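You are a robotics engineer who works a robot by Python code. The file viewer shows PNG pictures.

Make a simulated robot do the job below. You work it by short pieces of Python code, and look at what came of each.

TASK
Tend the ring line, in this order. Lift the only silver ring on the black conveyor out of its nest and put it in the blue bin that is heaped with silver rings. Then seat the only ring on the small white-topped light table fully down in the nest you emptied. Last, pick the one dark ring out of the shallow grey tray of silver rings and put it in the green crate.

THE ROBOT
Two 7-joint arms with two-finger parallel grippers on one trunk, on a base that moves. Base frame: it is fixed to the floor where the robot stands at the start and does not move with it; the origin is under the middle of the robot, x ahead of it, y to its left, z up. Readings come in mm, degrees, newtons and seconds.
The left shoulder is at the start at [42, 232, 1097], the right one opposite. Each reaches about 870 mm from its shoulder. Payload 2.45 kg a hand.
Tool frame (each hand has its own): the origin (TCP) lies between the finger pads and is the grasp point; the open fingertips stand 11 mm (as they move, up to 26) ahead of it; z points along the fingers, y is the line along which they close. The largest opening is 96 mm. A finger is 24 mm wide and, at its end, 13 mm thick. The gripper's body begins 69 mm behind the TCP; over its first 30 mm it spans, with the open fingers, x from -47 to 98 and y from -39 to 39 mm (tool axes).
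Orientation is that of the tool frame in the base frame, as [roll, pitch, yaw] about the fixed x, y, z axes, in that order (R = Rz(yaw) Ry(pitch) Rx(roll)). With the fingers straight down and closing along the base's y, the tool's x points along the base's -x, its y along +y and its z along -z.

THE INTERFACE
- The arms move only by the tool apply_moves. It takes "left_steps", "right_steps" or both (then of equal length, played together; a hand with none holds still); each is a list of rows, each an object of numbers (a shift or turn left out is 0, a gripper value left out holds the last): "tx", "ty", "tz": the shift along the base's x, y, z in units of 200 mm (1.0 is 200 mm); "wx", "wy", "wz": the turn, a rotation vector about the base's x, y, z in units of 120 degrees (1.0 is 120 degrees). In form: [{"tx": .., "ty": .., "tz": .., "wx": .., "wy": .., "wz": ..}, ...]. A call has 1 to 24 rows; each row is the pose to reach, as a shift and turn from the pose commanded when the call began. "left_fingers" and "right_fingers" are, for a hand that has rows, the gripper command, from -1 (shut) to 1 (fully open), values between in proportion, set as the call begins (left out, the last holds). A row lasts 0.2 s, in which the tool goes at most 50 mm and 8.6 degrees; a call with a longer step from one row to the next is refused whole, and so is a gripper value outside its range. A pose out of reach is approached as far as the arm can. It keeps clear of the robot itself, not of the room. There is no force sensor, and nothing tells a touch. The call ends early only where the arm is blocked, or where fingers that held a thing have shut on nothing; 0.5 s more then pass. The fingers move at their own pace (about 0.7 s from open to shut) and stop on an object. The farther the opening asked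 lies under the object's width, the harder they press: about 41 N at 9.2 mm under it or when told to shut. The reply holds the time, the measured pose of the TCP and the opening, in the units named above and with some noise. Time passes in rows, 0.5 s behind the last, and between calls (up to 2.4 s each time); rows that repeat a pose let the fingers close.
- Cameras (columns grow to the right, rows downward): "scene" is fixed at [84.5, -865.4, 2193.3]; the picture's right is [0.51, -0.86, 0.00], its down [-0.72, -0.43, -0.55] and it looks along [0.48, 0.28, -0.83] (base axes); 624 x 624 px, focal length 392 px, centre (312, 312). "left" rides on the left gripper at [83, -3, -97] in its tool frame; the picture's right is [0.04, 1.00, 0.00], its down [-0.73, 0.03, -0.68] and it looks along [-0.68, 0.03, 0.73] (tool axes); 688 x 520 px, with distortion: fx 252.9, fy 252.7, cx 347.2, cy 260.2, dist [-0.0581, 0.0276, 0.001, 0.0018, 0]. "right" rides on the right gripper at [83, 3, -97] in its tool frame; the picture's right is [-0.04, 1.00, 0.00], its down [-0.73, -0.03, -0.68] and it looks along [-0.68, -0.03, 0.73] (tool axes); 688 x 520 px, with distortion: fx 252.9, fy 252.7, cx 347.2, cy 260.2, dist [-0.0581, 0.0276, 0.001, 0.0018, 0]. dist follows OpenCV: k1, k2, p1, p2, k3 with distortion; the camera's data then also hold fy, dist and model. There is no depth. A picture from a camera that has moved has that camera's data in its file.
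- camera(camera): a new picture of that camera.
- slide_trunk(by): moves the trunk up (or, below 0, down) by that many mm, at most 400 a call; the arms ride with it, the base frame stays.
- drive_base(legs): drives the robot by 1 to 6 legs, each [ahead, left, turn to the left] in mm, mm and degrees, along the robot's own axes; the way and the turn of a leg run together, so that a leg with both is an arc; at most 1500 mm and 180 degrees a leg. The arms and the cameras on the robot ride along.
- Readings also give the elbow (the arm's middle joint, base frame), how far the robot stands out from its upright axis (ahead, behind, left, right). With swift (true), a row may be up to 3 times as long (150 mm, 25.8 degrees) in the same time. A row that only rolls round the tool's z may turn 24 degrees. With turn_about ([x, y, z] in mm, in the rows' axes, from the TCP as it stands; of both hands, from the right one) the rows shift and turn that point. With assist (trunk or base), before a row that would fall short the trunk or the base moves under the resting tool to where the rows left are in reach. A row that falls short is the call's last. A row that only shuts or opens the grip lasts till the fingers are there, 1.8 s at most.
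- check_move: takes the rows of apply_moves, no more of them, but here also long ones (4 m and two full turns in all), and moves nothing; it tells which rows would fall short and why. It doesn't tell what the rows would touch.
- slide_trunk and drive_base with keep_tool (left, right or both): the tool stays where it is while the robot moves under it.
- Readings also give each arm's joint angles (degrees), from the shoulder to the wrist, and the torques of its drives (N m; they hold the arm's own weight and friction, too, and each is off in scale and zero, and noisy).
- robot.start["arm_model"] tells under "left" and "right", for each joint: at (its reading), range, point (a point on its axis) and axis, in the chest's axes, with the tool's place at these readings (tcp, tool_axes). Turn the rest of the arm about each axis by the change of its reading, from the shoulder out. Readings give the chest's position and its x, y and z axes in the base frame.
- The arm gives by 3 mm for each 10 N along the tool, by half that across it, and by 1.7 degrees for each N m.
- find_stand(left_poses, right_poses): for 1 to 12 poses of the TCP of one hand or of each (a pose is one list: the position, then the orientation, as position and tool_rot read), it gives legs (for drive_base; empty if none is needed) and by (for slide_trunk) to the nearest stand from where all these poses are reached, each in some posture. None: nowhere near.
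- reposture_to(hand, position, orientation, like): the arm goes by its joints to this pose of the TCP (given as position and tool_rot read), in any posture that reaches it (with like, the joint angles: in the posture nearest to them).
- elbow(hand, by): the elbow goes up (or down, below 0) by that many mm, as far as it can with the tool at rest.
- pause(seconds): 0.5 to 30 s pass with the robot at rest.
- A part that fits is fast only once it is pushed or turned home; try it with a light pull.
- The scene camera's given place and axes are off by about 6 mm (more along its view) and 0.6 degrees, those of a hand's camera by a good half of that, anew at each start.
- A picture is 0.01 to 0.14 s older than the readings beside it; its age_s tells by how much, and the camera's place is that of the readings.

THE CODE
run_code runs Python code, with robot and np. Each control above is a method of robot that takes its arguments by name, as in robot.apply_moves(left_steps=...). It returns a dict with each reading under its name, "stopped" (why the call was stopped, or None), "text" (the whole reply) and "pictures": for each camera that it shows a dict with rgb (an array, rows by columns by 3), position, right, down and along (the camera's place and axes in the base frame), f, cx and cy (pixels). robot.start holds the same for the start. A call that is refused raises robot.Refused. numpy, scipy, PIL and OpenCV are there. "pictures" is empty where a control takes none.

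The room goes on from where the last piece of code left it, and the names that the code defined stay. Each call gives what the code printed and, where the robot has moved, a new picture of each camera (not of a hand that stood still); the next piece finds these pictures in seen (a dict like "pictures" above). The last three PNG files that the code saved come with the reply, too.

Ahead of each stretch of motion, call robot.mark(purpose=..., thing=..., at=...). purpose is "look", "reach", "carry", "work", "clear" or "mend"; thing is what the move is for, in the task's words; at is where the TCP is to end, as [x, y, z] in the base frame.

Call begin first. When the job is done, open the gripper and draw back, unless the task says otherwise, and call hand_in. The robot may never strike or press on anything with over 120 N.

Request:
begin()

```text
The code runs in /workdir/runs/start0.
time: 0.0
left_position: [455.7, 441.8, 1098.1]
left_tool_rot: [-180.0, -0.2, 180.0]
left_opening: 96.0
left_joint angles: [121.6, 67.8, -87.5, 91.6, 100.9, -115.4, 26.4]
left_joint torques: [14.48, -5.55, 8.1, 0.63, 0.01, -0.01, -0.08]
left_elbow: [185.9, 536.5, 1167.9]
right_position: [444.8, -85.6, 1090.7]
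right_tool_rot: [-179.9, 0.0, 180.0]
right_opening: 96.1
right_joint angles: [108.7, 27.7, -71.0, 100.6, -73.7, 111.6, -102.0]
right_joint torques: [19.28, 1.89, 6.47, -1.81, -0.17, -0.1, 0.27]
right_elbow: [350.2, -365.4, 1175.4]
trunk travel left (down, up): [-266.0, 301.0]
robot x, y, heading: [1.5, 0.3, 0.3]
stands out: [509.0, 277.0, 606.0, 436.0]
chest position: [27.7, 2.3, 1098.5]
chest axes: [[0.9937, -0.0002, -0.1119], [0.0, 1.0, -0.002], [0.1119, 0.002, 0.9937]]
at 0 s; pictures: scene, right, left
```

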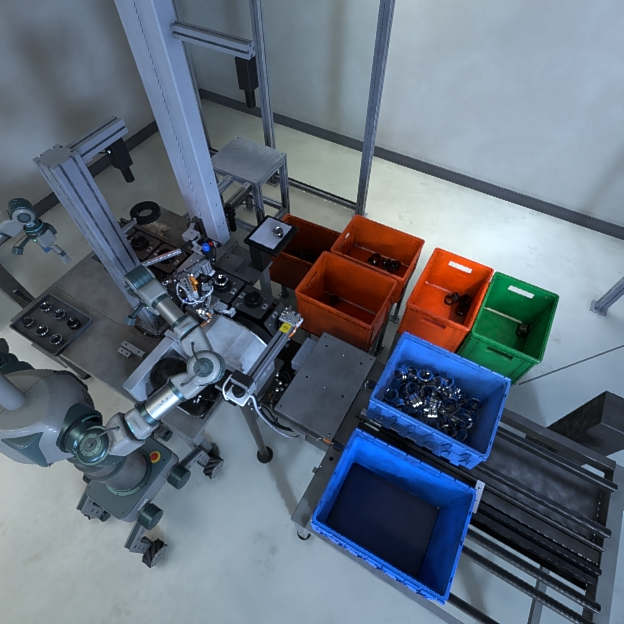

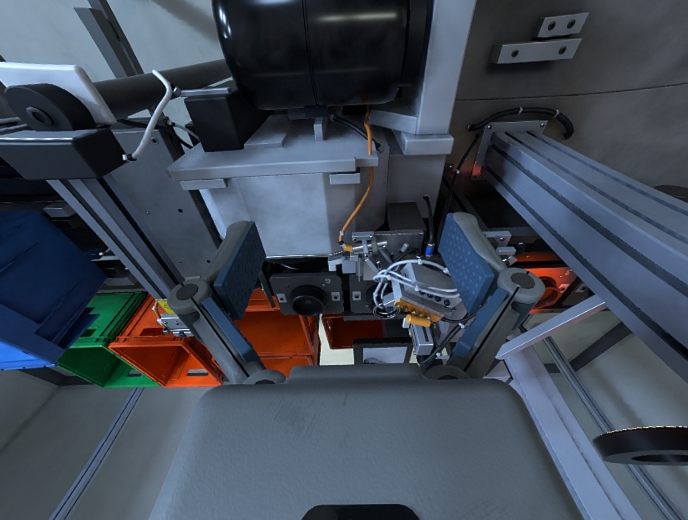

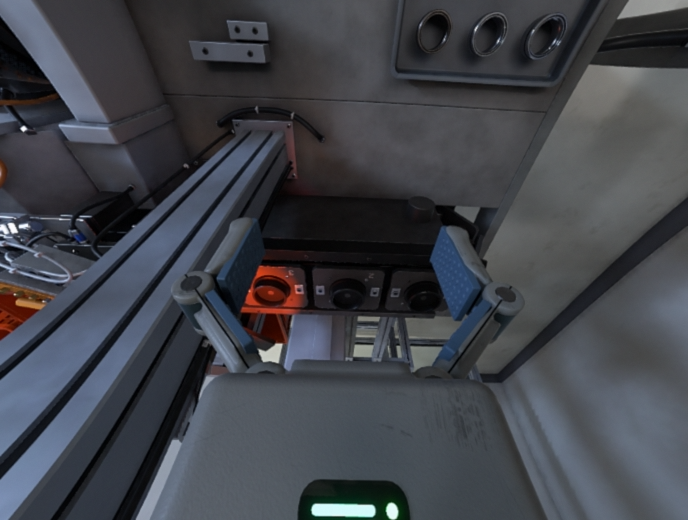

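```python
from PIL import Image
import cv2, json
S=robot.start
print(S.keys())
print(S['arm_model'])
for k,p in S['pictures'].items():
    print(k,{a:b for a,b in p.items() if a!='rgb'})
def crop(p,box,name,s=4):
    im=Image.fromarray(p['rgb']).crop(box)
    im=im.resize((int(im.width*s),int(im.height*s)),Image.LANCZOS); im.save(name)
sc=S['pictures']['scene']
crop(sc,(110,180,330,380),'a.png',5)
crop(sc,(0,260,140,400),'b.png',7)
crop(sc,(340,230,600,500),'c.png',4)
```

```text
dict_keys(['stopped', 'text', 'time', 'left_position', 'left_tool_rot', 'left_opening', 'left_joint angles', 'left_joint torques', 'left_elbow', 'right_position', 'right_tool_rot', 'right_opening', 'right_joint angles', 'right_joint torques', 'right_elbow', 'trunk travel left (down, up)', 'robot x, y, heading', 'stands out', 'chest position', 'chest axes', 'pictures', 'arm_model'])
{'left': {'at': [121.56, 67.84, -87.51, 91.56, 100.93, -115.41, 26.39], 'range': [[-66.0, 170.0], [-23.0, 147.0], [-147.0, 147.0], [2.0, 144.0], [-164.0, 164.0], [-115.0, 115.0], [-172.0, 172.0]], 'point': [[15.1, 159.2, 1.2], [15.1, 230.2, 1.3], [48.1, 325.5, 22.0], [148.3, 536.5, 86.1], [235.1, 523.5, 145.2], [397.7, 436.7, 256.8], [404.0, 436.9, 202.2]], 'axis': [[0.0002, -1.0, -0.002], [-0.5271, -0.0018, 0.8498], [-0.3204, -0.9258, -0.2006], [0.5608, -0.0146, -0.8278], [-0.7545, 0.4028, -0.5182], [-0.4412, -0.8958, -0.054], [-0.1152, -0.0031, 0.9933]], 'slides': [False, False, False, False, False, False, False], 'tcp': [421.5, 437.3, 51.6], 'tool_axes': [[-0.9933, -0.0001, -0.1152], [-0.0004, 1.0, 0.0031], [0.1152, 0.0031, -0.9933]]}, 'right': {'at': [108.68, 27.65, -71.04, 100.62, -73.67, 111.63, -102.02], 'range': [[-66.0, 170.0], [-23.0, 147.0], [-147.0, 147.0], [2.0, 144.0], [-164.0, 164.0], [-115.0, 115.0],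 [-172.0, 172.0]], 'point': [[15.2, -163.6, 0.5], [15.2, -234.6, 0.4], [101.5, -282.4, 29.9], [312.2, -368.5, 112.4], [354.2, -285.7, 163.2], [386.5, -90.0, 247.4], [392.8, -89.9, 192.7]], 'axis': [[0.0002, -1.0, -0.002], [0.3244, 0.0019, -0.9459], [0.838, -0.4645, 0.2864], [-0.4494, -0.2896, 0.8451], [0.1498, 0.9082, 0.3909], [-0.9715, 0.2087, -0.1125], [0.1155, 0.0026, -0.9933]], 'slides': [False, False, False, False, False, False, False], 'tcp': [410.4, -89.5, 42.1], 'tool_axes': [[-0.9933, 0.0005, -0.1155], [0.0002, 1.0, 0.0027], [0.1155, 0.0026, -0.9933]]}}
scene {'position': array([  84.5, -865.4, 2193.3]), 'right': array([ 0.5105, -0.8599,  0.    ]), 'down': array([-0.7164, -0.4253, -0.5531]), 'along': array([ 0.4756,  0.2824, -0.8331]), 'f': 391.6, 'cx': 312.0, 'cy': 312.0, 'age_s': 0.085}
right {'position': array([ 361.9,  -82.7, 1188.1]), 'right': array([ 4.030e-02,  9.992e-01, -8.000e-04]), 'down': array([ 0.7333, -0.0291,  0.6793]), 'along': array([ 0.6787, -0.0279, -0.7338]), 'f': 252.9, 'cx': 347.2, 'cy': 260.2, 'fy': 252.7, 'dist': array([-0.0581,  0.0276,  0.001 ,  0.0018,  0.    ]), 'model': 'radial', 'age_s': 0.034}
left {'position': array([ 373.8,  438. , 1195.8]), 'right': array([-0.0407,  0.9992, -0.0014]), 'down': array([0.7346, 0.0309, 0.6777]), 'along': array([ 0.6772,  0.0266, -0.7353]), 'f': 252.9, 'cx': 347.2, 'cy': 260.2, 'fy': 252.7, 'dist': array([-0.0581,  0.0276,  0.001 ,  0.0018,  0.    ]), 'model': 'radial', 'age_s': 0.015}
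at 0 s; pictures: a.png, b.png, c.png
```

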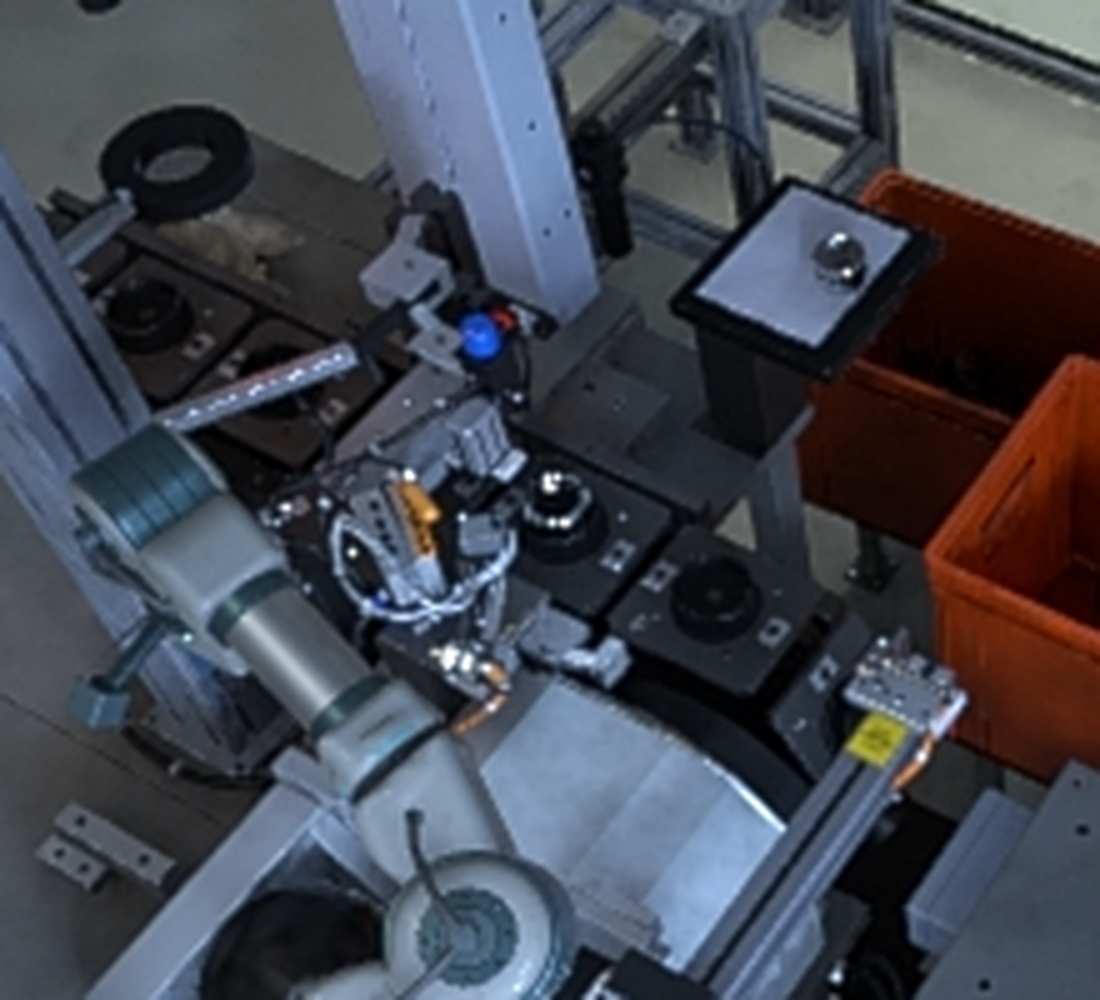

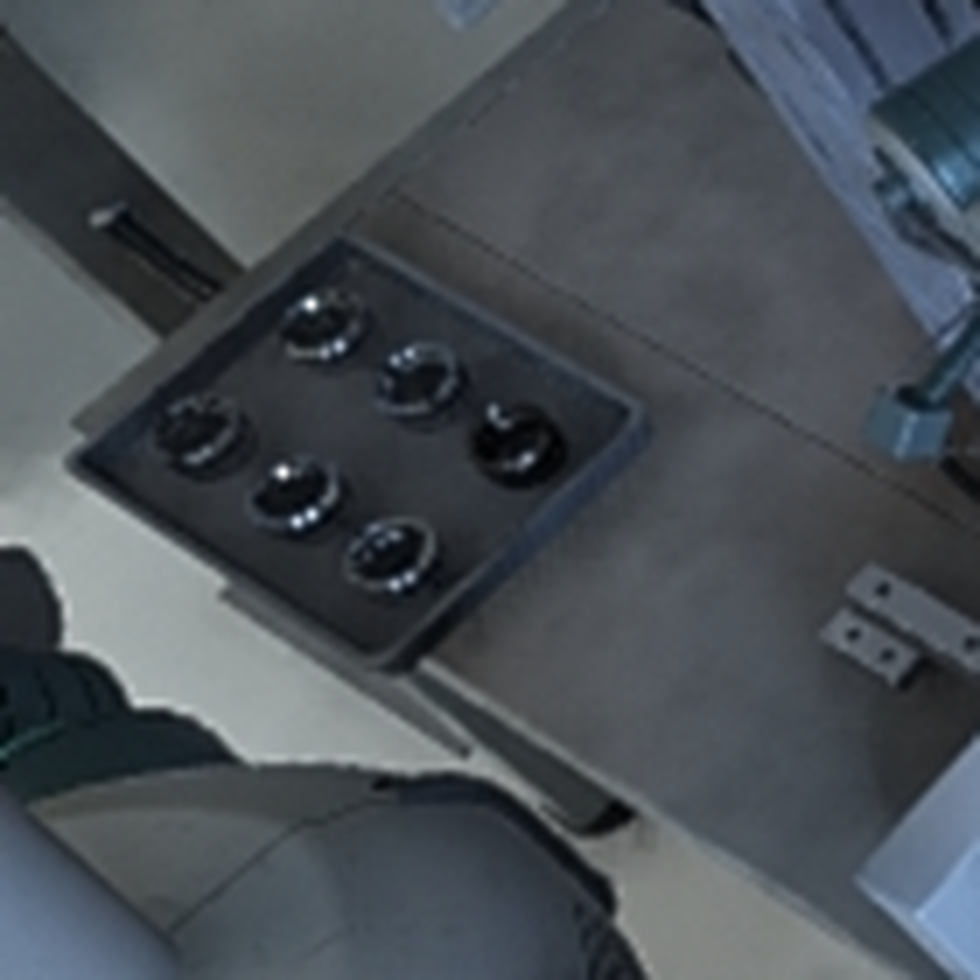

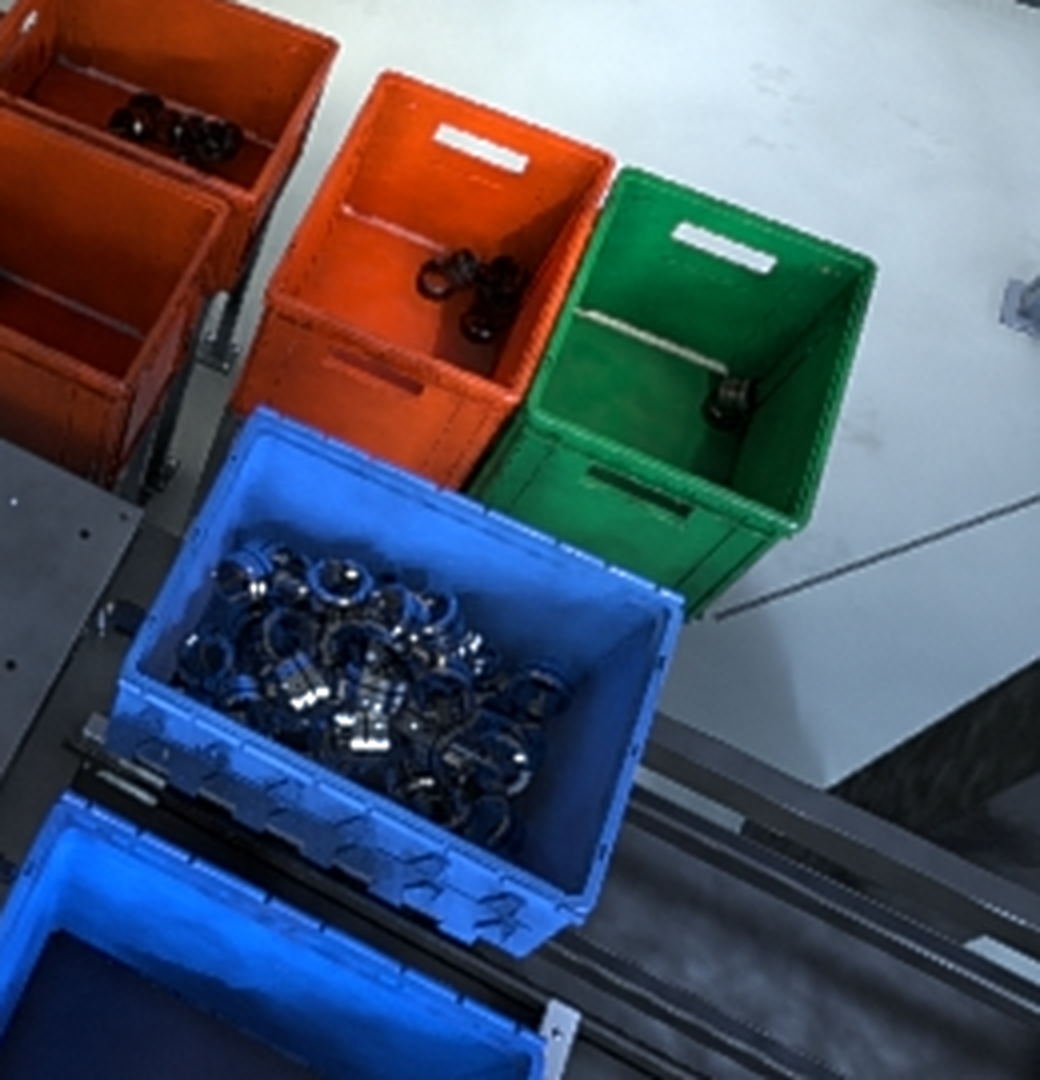

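```python
def ray(p,u,v):
    if 'dist' in p and p['dist'] is not None:
        K=np.array([[p['f'],0,p['cx']],[0,p.get('fy',p['f']),p['cy']],[0,0,1.]])
        xy=cv2.undistortPointsIter(np.array([[[u,v]]],float),K,np.array(p['dist'],float),None,None,(cv2.TERM_CRITERIA_COUNT|cv2.TERM_CRITERIA_EPS,100,1e-9))[0,0]
    else:
        xy=np.array([(u-p['cx'])/p['f'],(v-p['cy'])/p['f']])
    d=np.array(p['right'])*xy[0]+np.array(p['down'])*xy[1]+np.array(p['along'])
    return np.array(p['position'],float),d/np.linalg.norm(d)
def onz(p,u,v,z):
    o,d=ray(p,u,v); return o+d*(z-o[2])/d[2]
def proj(p,P):
    P=np.atleast_2d(np.array(P,float))-p['position']
    c=np.stack([P@p['right'],P@p['down'],P@p['along']],1)
    x=c[:,0]/c[:,2];y=c[:,1]/c[:,2]
    if 'dist' in p and p['dist'] is not None:
        k1,k2,p1,p2,k3=p['dist'];r2=x*x+y*y;g=1+k1*r2+k2*r2**2+k3*r2**3
        x,y=x*g+2*p1*x*y+p2*(r2+2*x*x),y*g+p1*(r2+2*y*y)+2*p2*x*y
    return np.stack([p['cx']+p['f']*x,p['cy']+p.get('fy',p['f'])*y],1)
def tri(*obs):
    A=np.zeros((3,3));b=np.zeros(3);R=[]
    for p,u,v in obs:
        o,d=ray(p,u,v);M=np.eye(3)-np.outer(d,d);A+=M;b+=M@o;R.append((o,M))
    X=np.linalg.solve(A,b)
    return X.round(1),[round(float(np.linalg.norm(M@(X-o))),1) for o,M in R]
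from PIL import ImageDraw
def crop(p,box,name,s=4,gamma=1.0,grid=0,pts=None):
    a=p['rgb']
    if gamma!=1: a=(255*(a/255.)**gamma).astype(np.uint8)
    im=Image.fromarray(a).crop(box)
    im=im.resize((int(im.width*s),int(im.height*s)),Image.BICUBIC)
    d=ImageDraw.Draw(im)
    if grid:
        for x in range((box[0]//grid+1)*grid,box[2],grid):
            X=(x+.5-box[0])*s; d.line([(X,0),(X,8)],fill=(255,255,0)); d.text((X+2,8),str(x),fill=(255,255,0))
            for y in range((box[1]//grid+1)*grid,box[3],grid):
                Y=(y+.5-box[1])*s; d.ellipse([X-1,Y-1,X+1,Y+1],fill=(255,255,0))
        for y in range((box[1]//grid+1)*grid,box[3],grid):
            Y=(y+.5-box[1])*s; d.line([(0,Y),(8,Y)],fill=(255,255,0)); d.text((10,Y-4),str(y),fill=(255,255,0))
    if pts is not None:
        for (u,v) in pts:
            X=(u+.5-box[0])*s;Y=(v+.5-box[1])*s; d.ellipse([X-1.5,Y-1.5,X+1.5,Y+1.5],fill=(255,0,0))
    im.save(name)
r0=S['pictures']['right'];l0=S['pictures']['left']
crop(r0,(230,200,490,400),'a.png',4.5,.7,20)
crop(l0,(370,0,630,120),'b.png',4.5,.8,20)
crop(l0,(200,190,520,390),'c.png',4,.7,20)
```

```text
at 0 s; pictures: a.png, b.png, c.png
```

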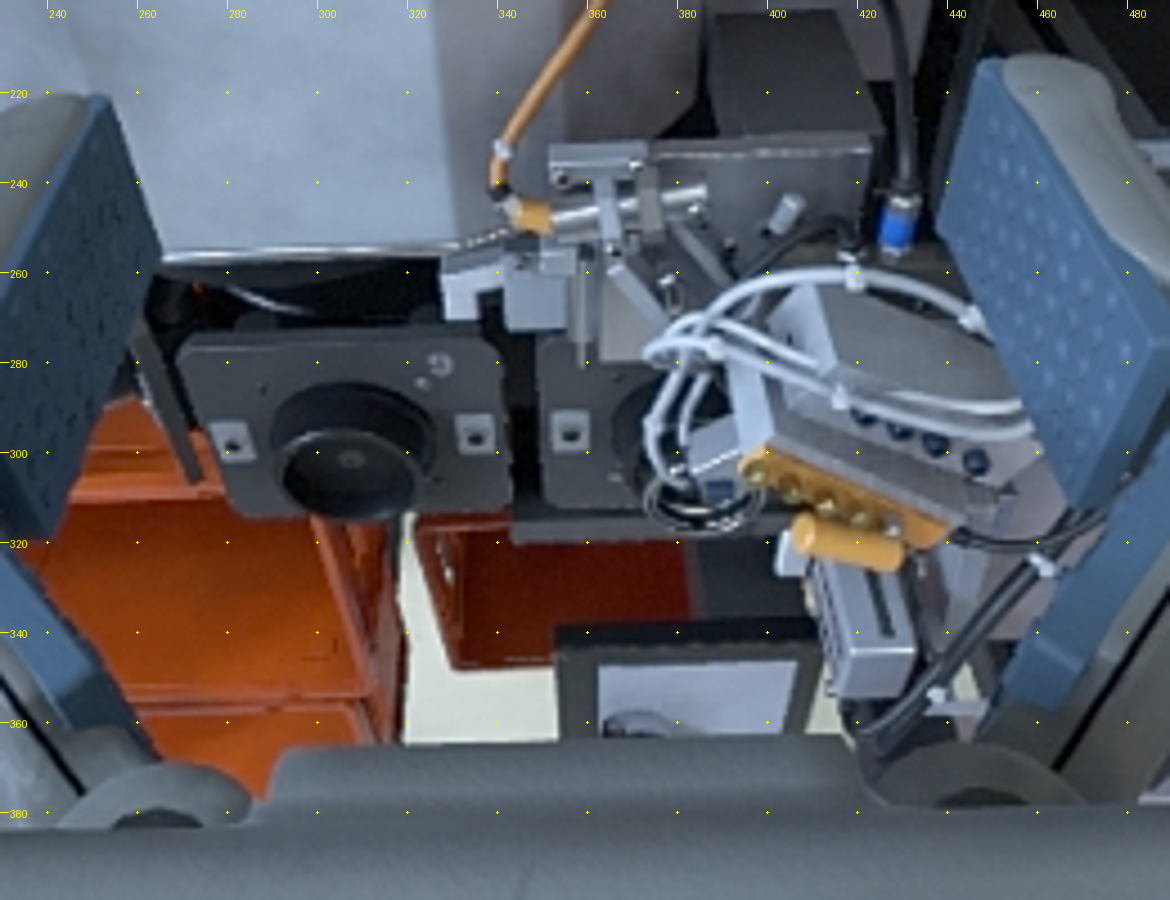

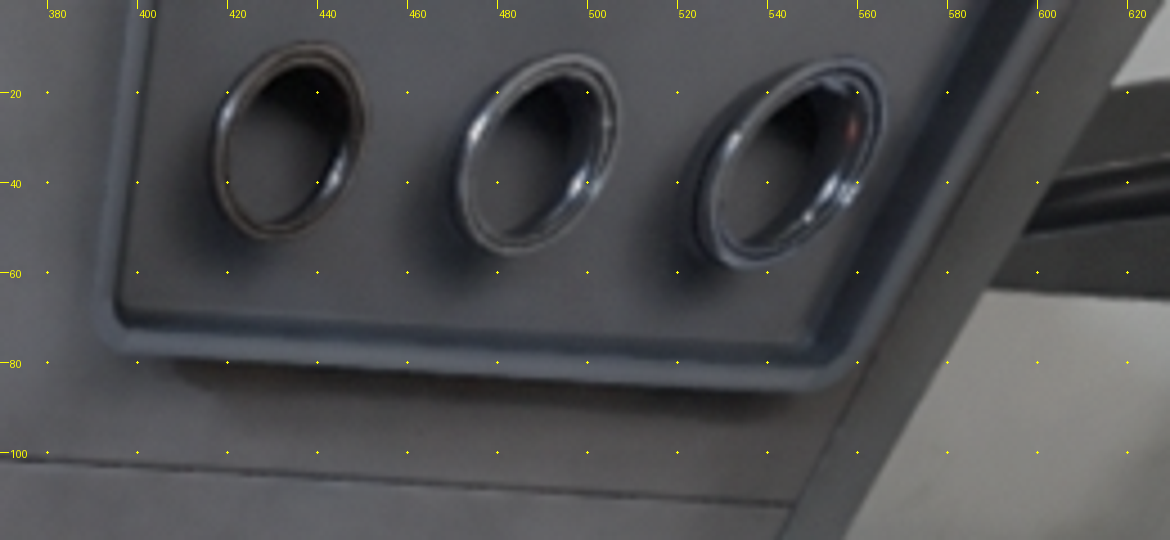

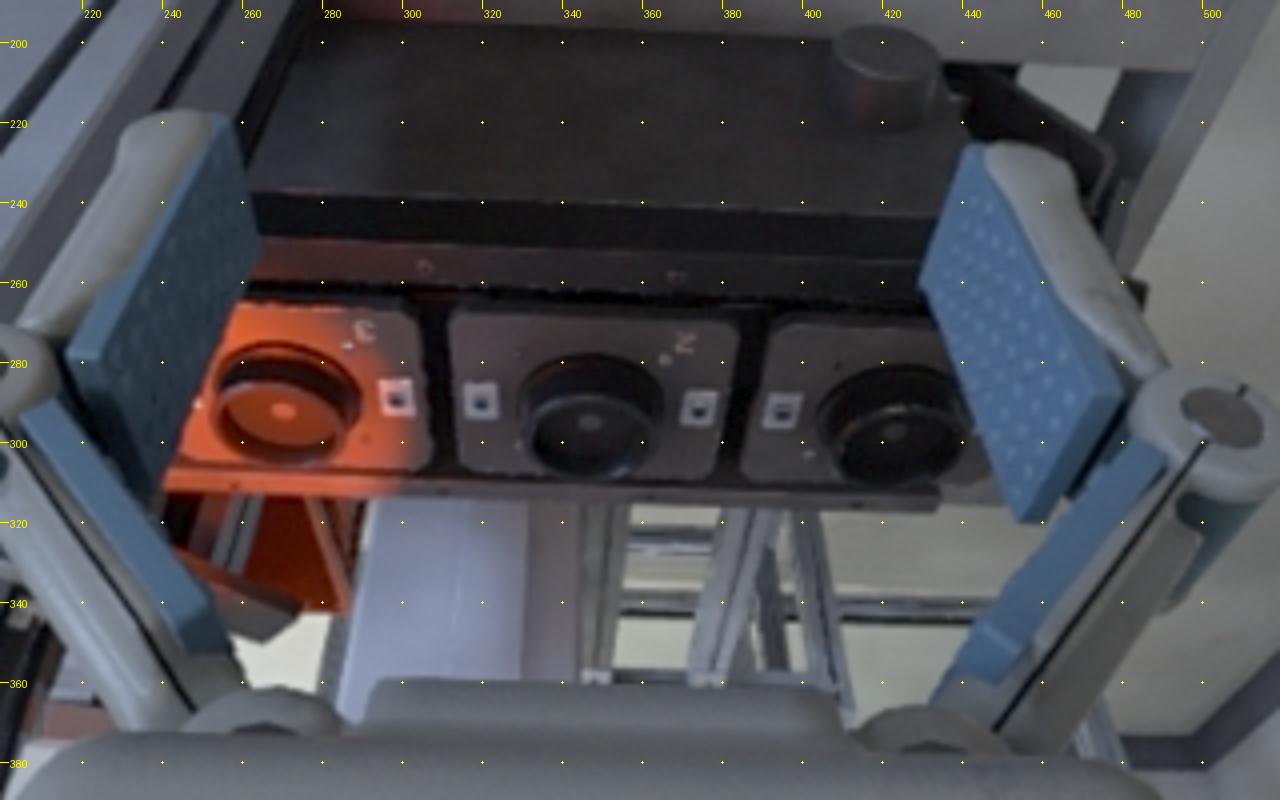

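```python
def avg(cam,n=4):
    ps=[robot.camera(camera=cam)['pictures'][cam] for _ in range(n)]
    p=dict(ps[-1]); p['rgb']=np.mean([q['rgb'].astype(float) for q in ps],0).round().astype(np.uint8)
    for k in ('position','right','down','along'): p[k]=np.mean([q[k] for q in ps],0)
    return p
sc=avg('scene',5)
crop(sc,(160,240,280,340),'a.png',10,.7,10)
crop(sc,(235,205,315,275),'b.png',12,.7,10)
crop(sc,(100,280,400,500),'c.png',4,.7,20)
```

```text
at 0 s; pictures: a.png, b.png, c.png
```

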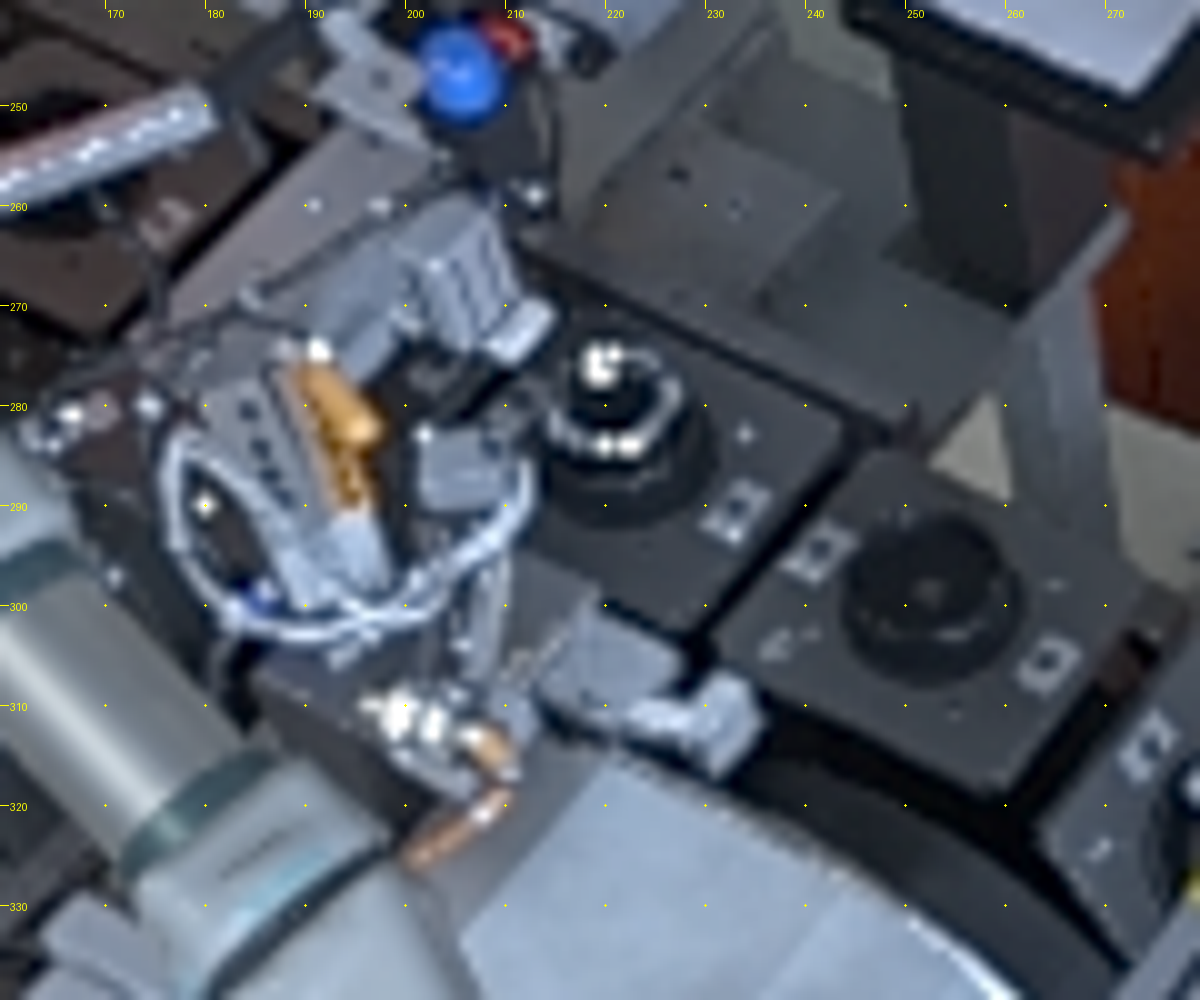

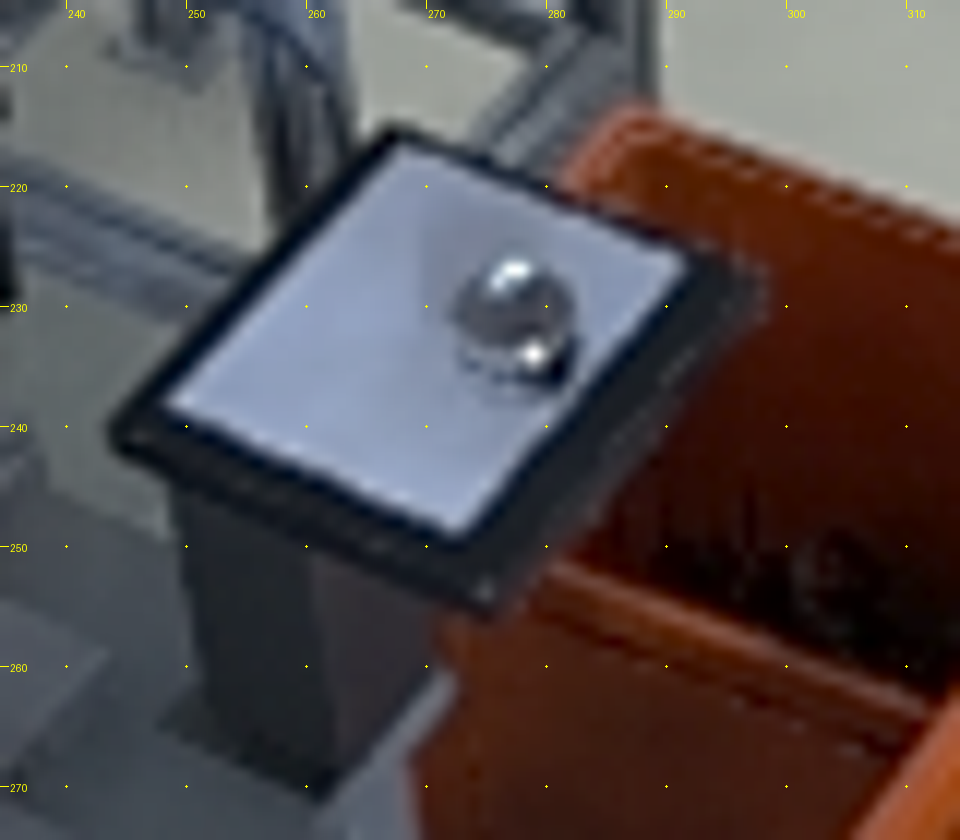

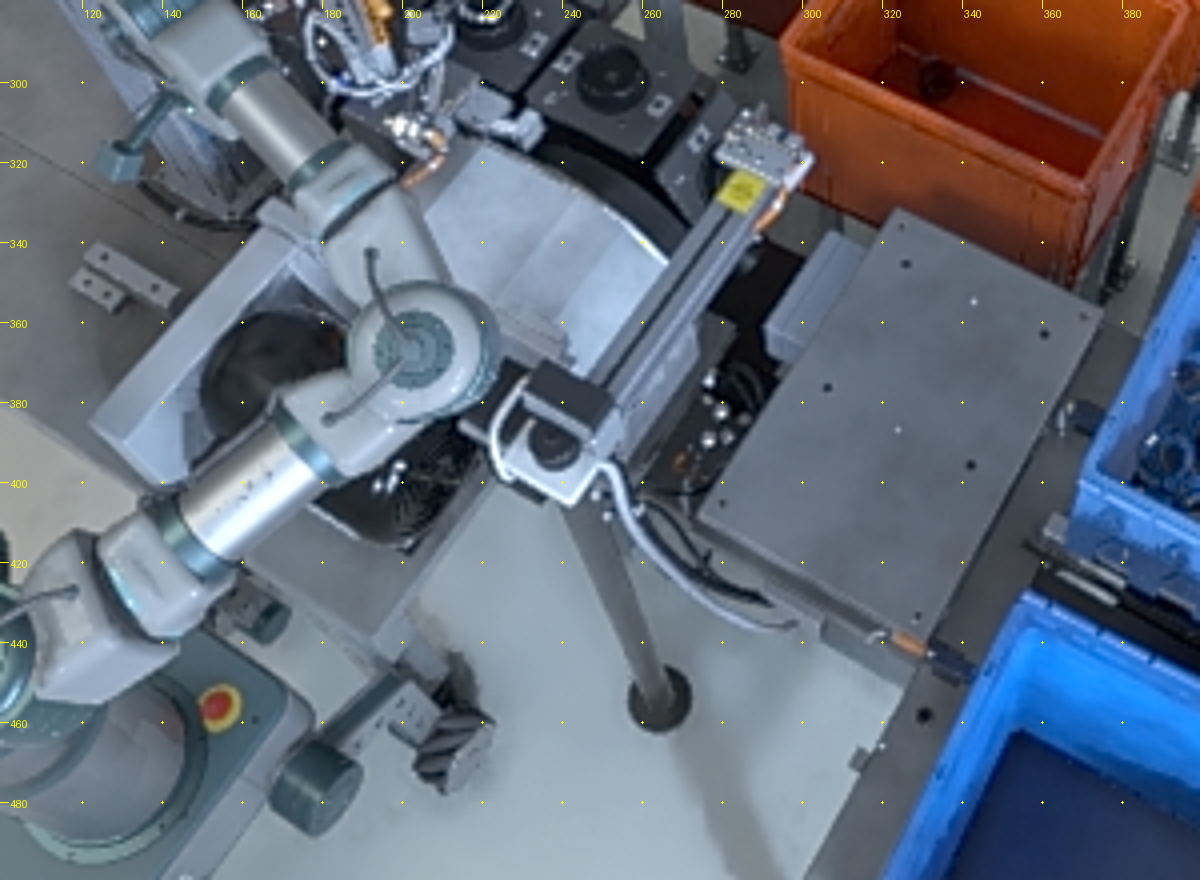

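```python
print('ring top',tri((sc,221,279.5),(r0,386,310.5)))
print('tagR',tri((sc,233,290.5),(r0,356,296)))
print('tag6L',tri((sc,241.2,294.5),(r0,335.5,296.5)))
print('tag6R',tri((sc,264.2,305.8),(r0,281.5,298.3)))
print('nest6 centre',tri((sc,252.2,298.7),(r0,307.5,301.5)))
print('LT near left',tri((sc,247.8,238.3),(r0,406.5,346.2)))
print('LT near right',tri((sc,272.7,249.2),(r0,362.5,346.8)))
print('orange cyl tip',tri((sc,196,282),(r0,407,318)))
print('orange sensor',tri((sc,208.5,314),(r0,347.5,247.5)))
print('blue',tri((sc,185,299),(r0,429,250)))
print('white block',tri((sc,232,309),(r0,332,266)))
print('cyl top', tri((sc,204,263),(r0,424,349)))
print('dark ring',tri((sc,73.3,322.5),(l0,433.5,30.5)))
print('ring2',tri((sc,59.5,313.5),(l0,489,33.5)))
print('ring3',tri((sc,45.5,305.7),(l0,545.5,35.5)))
print('blocks',tri((sc,138.3,351.2),(r0,515,52),(l0,205,51)))
print('yellow',tri((sc,285,327),(r0,164,305)))
crop(r0,(0,180,260,400),'a.png',4.5,.7,20)
crop(sc,(350,240,580,490),'b.png',4.5,.8,20)
crop(r0,(0,0,344,260),'c.png',3.5,.7,20)
```

```text
ring top (array([764.1, -21.8, 902.6]), [4.5, 4.5])
tagR (array([760.9, -78.6, 868.2]), [4.4, 4.4])
tag6L (array([ 761.9, -120.1,  867.4]), [4.4, 4.4])
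tag6R (array([ 766. , -232.6,  864.5]), [3.1, 3.1])
nest6 centre (array([ 763.3, -176.4,  876.9]), [3.7, 3.7])
LT near left (array([1073.1,   74. ,  816.1]), [9.8, 9.8])
LT near right (array([1081.9,  -60.3,  808.6]), [7.2, 7.2])
orange cyl tip (array([655.8,  -9.2, 994.9]), [6.1, 6.1])
orange sensor (array([597.9, -90.1, 911.1]), [3.9, 3.9])
blue (array([602.6,  28.4, 918.2]), [6.2, 6.2])
white block (array([ 690.3, -122.4,  852.7]), [3.9, 3.9])
cyl top (array([750.7,  30.5, 990. ]), [5.1, 5.1])
dark ring (array([355.8, 578.2, 651.1]), [7.6, 7.6])
ring2 (array([356. , 667.5, 656.8]), [7.8, 7.8])
ring3 (array([354.3, 763.2, 652.6]), [10.0, 10.0])
blocks (array([396.2, 199.4, 658.3]), [9.1, 7.5, 6.4])
yellow (array([ 681.3, -393.7,  945.7]), [6.1, 6.1])
at 0 s; pictures: a.png, b.png, c.png
```

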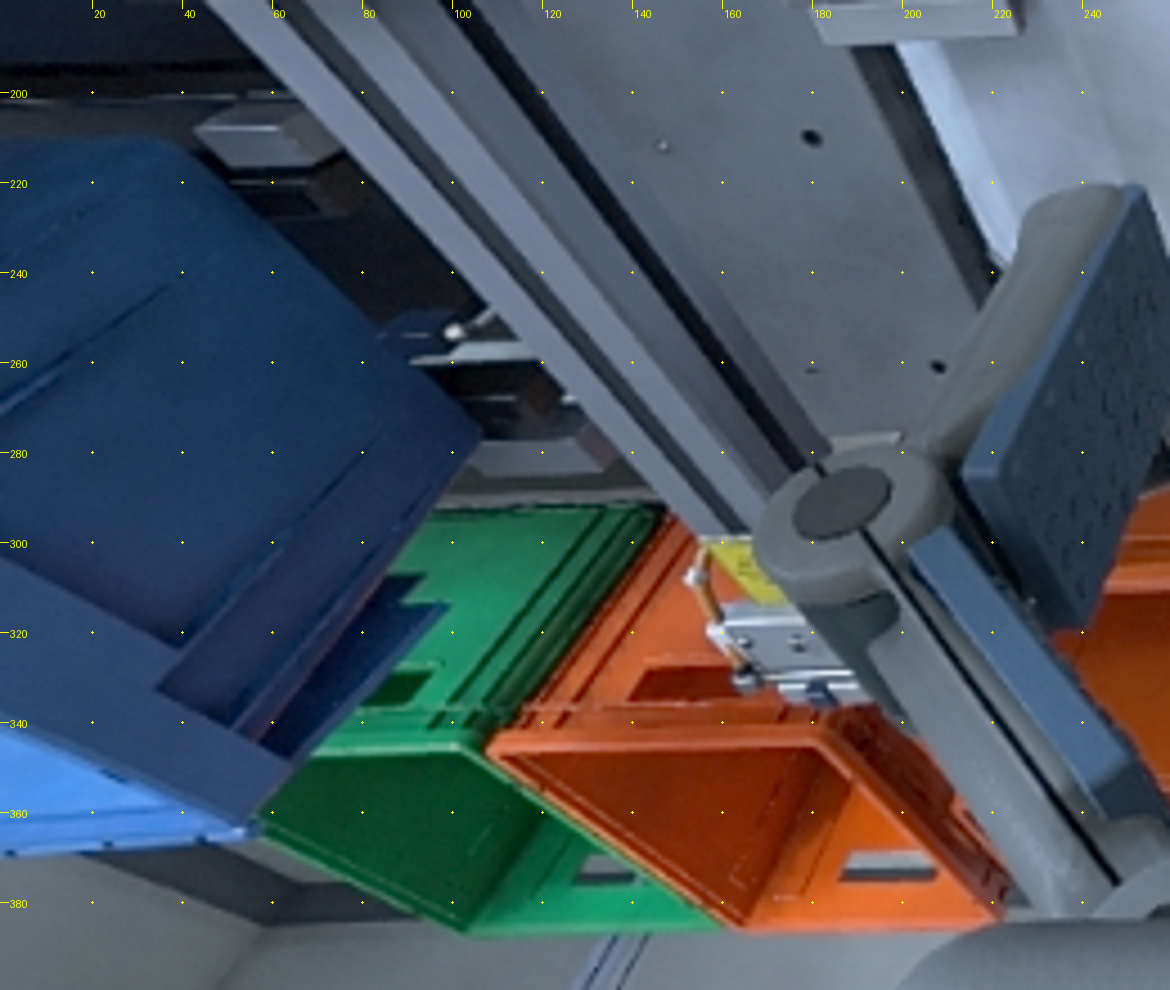

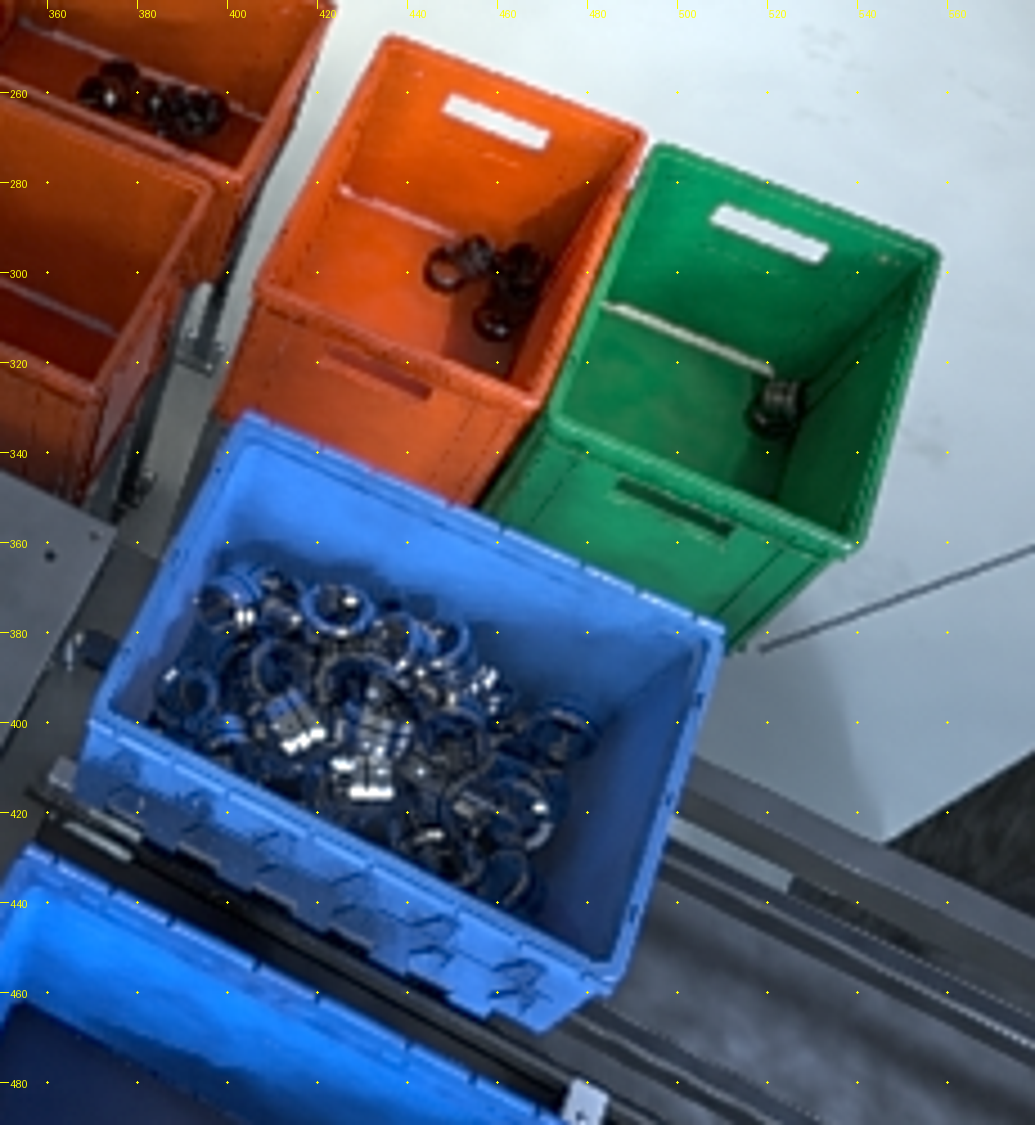

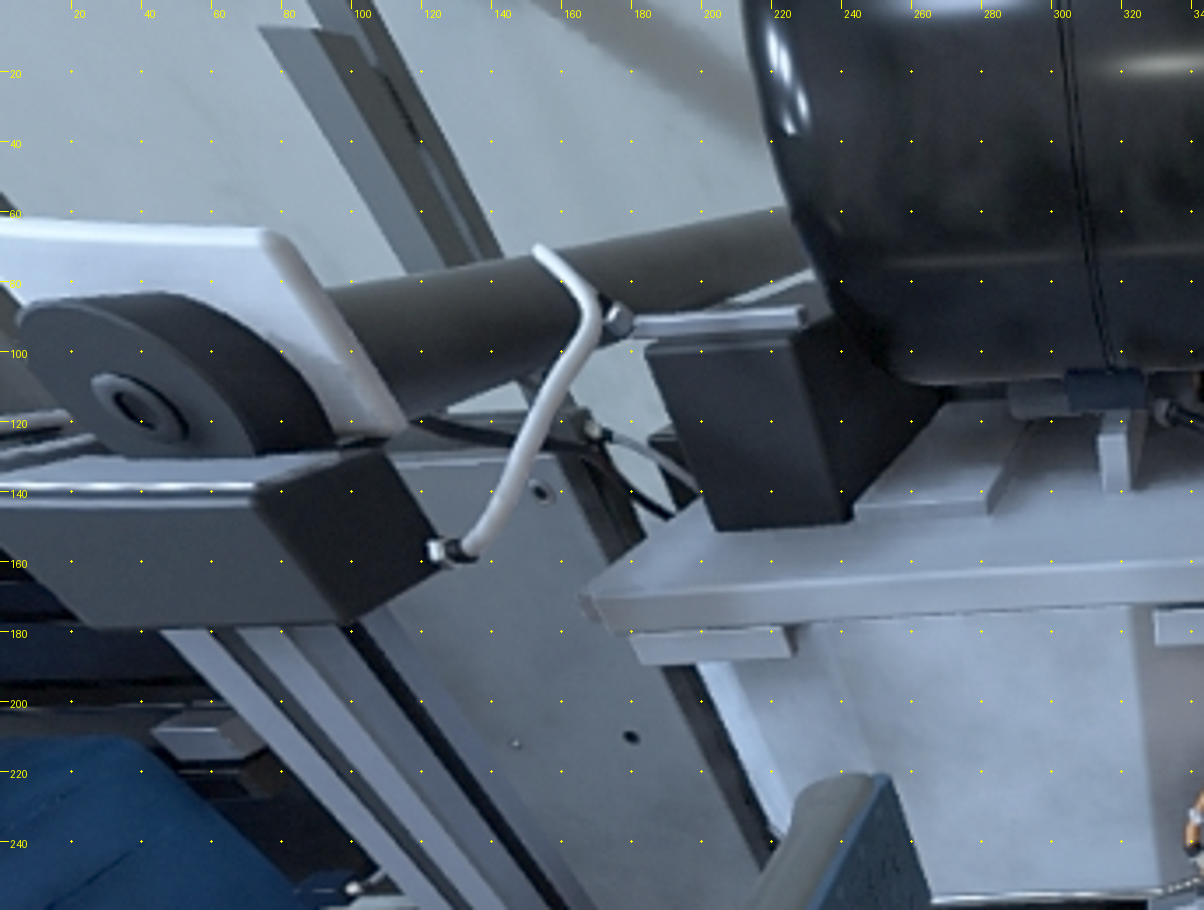

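```python
print('green far right',tri((sc,558,296),(r0,103,387)))
print('green near left',tri((sc,471.5,331),(r0,104,345)))
print('orange far right',tri((sc,493,269),(r0,164,385.5)))
print('orange far left',tri((sc,435.5,247.5),(r0,222,384)))
print('orange near left',tri((sc,406,303),(r0,184,343)))
print('orange near right',tri((sc,469,329),(r0,108,345)))
print('blue far left',tri((sc,404.5,331),(r0,57,364)))
print('green near left bottom?',onz(r0,146,292,0))
print('plate hole',tri((sc,342,395.5),(r0,147,212)),tri((sc,306.5,376),(r0,180,210)),tri((sc,324,386.5),(r0,147,212)),tri((sc,326,345),(r0,208,261)),tri((sc,280,405),(r0,154,140)))
for z in (300,400,450,500):
    print(z,[onz(sc,u,v,z).round() for u,v in [(495,271),(558,296),(539,363),(471.5,331)]])
for z in (700,750,800):
    print(z,[onz(sc,u,v,z).round() for u,v in [(404.5,331),(511,379),(487,459),(369,400)]])
    print(z,[onz(sc,u,v,z).round() for u,v in [(356,428),(476,490),(445,603),(310,522)]])
print('foot',onz(sc,264.5,455,0),onz(sc,303,535,0), 'wheel',onz(sc,213,468,50),onz(sc,154,553,50))
print('tri black motor', tri((sc,237,391),(r0,38,116)))
crop(sc,(250,400,624,624),'a.png',3.2,.7,20)
crop(sc,(0,330,320,624),'b.png',3.5,.7,20)
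crop(sc,(0,0,320,330),'c.png',3.5,.7,20)
```

```text
green far right (array([ 1553. , -1296.4,   745.3]), [5.1, 5.1])
green near left (array([ 1174.2, -1016.9,   740.2]), [5.7, 5.7])
orange far right (array([1556.3, -997.7,  744.3]), [8.7, 8.7])
orange far left (array([1551.5, -712.3,  740. ]), [9.4, 9.4])
orange near left (array([1175.4, -714.2,  733.1]), [2.8, 2.8])
orange near right (array([ 1178.2, -1004.8,   739.1]), [6.6, 6.6])
blue far left (array([ 903. , -781. ,  933.6]), [3.6, 3.6])
green near left bottom? [ 1724.21350256 -1651.12743132     0.        ]
plate hole (array([ 697.2, -653.2,  597.7]), [5.1, 5.1]) (array([ 660.1, -495.9,  674.1]), [2.3, 2.3]) (array([ 659.7, -581.6,  672.7]), [0.1, 0.1]) (array([ 827.9, -494.9,  676. ]), [4.1, 4.1]) (array([ 499.3, -469.3,  675.2]), [0.4, 0.4])
300 [array([ 2012., -1048.,   300.]), array([ 2013., -1427.,   300.]), array([ 1503., -1433.,   300.]), array([ 1513., -1060.,   300.])]
400 [array([ 1910., -1039.,   400.]), array([ 1911., -1397.,   400.]), array([ 1428., -1403.,   400.]), array([ 1437., -1050.,   400.])]
450 [array([ 1859., -1034.,   450.]), array([ 1860., -1382.,   450.]), array([ 1391., -1388.,   450.]), array([ 1400., -1045.,   450.])]
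500 [array([ 1808., -1029.,   500.]), array([ 1809., -1368.,   500.]), array([ 1353., -1373.,   500.]), array([ 1362., -1040.,   500.])]
700 [array([1059., -764.,  700.]), array([ 1070., -1231.,   700.]), array([  708., -1241.,   700.]), array([ 691., -769.,  700.])]
700 [array([ 565., -776.,  700.]), array([  585., -1239.,   700.]), array([  224., -1256.,   700.]), array([ 202., -788.,  700.])]
750 [array([1027., -767.,  750.]), array([ 1037., -1219.,   750.]), array([  688., -1228.,   750.]), array([ 671., -772.,  750.])]
750 [array([ 549., -779.,  750.]), array([  569., -1226.,   750.]), array([  220., -1243.,   750.]), array([ 198., -790.,  750.])]
800 [array([ 994., -770.,  800.]), array([ 1004., -1207.,   800.]), array([  667., -1216.,   800.]), array([ 650., -776.,  800.])]
800 [array([ 533., -782.,  800.]), array([  552., -1214.,   800.]), array([  215., -1230.,   800.]), array([ 194., -793.,  800.])]
foot [ 406.73505607 -375.07429721    0.        ] [ 191.3066617  -750.82781101    0.        ] wheel [ 208.91831168 -193.24488709   50.        ] [-228.29930993 -193.99201513   50.        ]
tri black motor (array([ 404.2, -378.6,  921. ]), [5.3, 5.3])
at 0 s; pictures: a.png, b.png, c.png
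```

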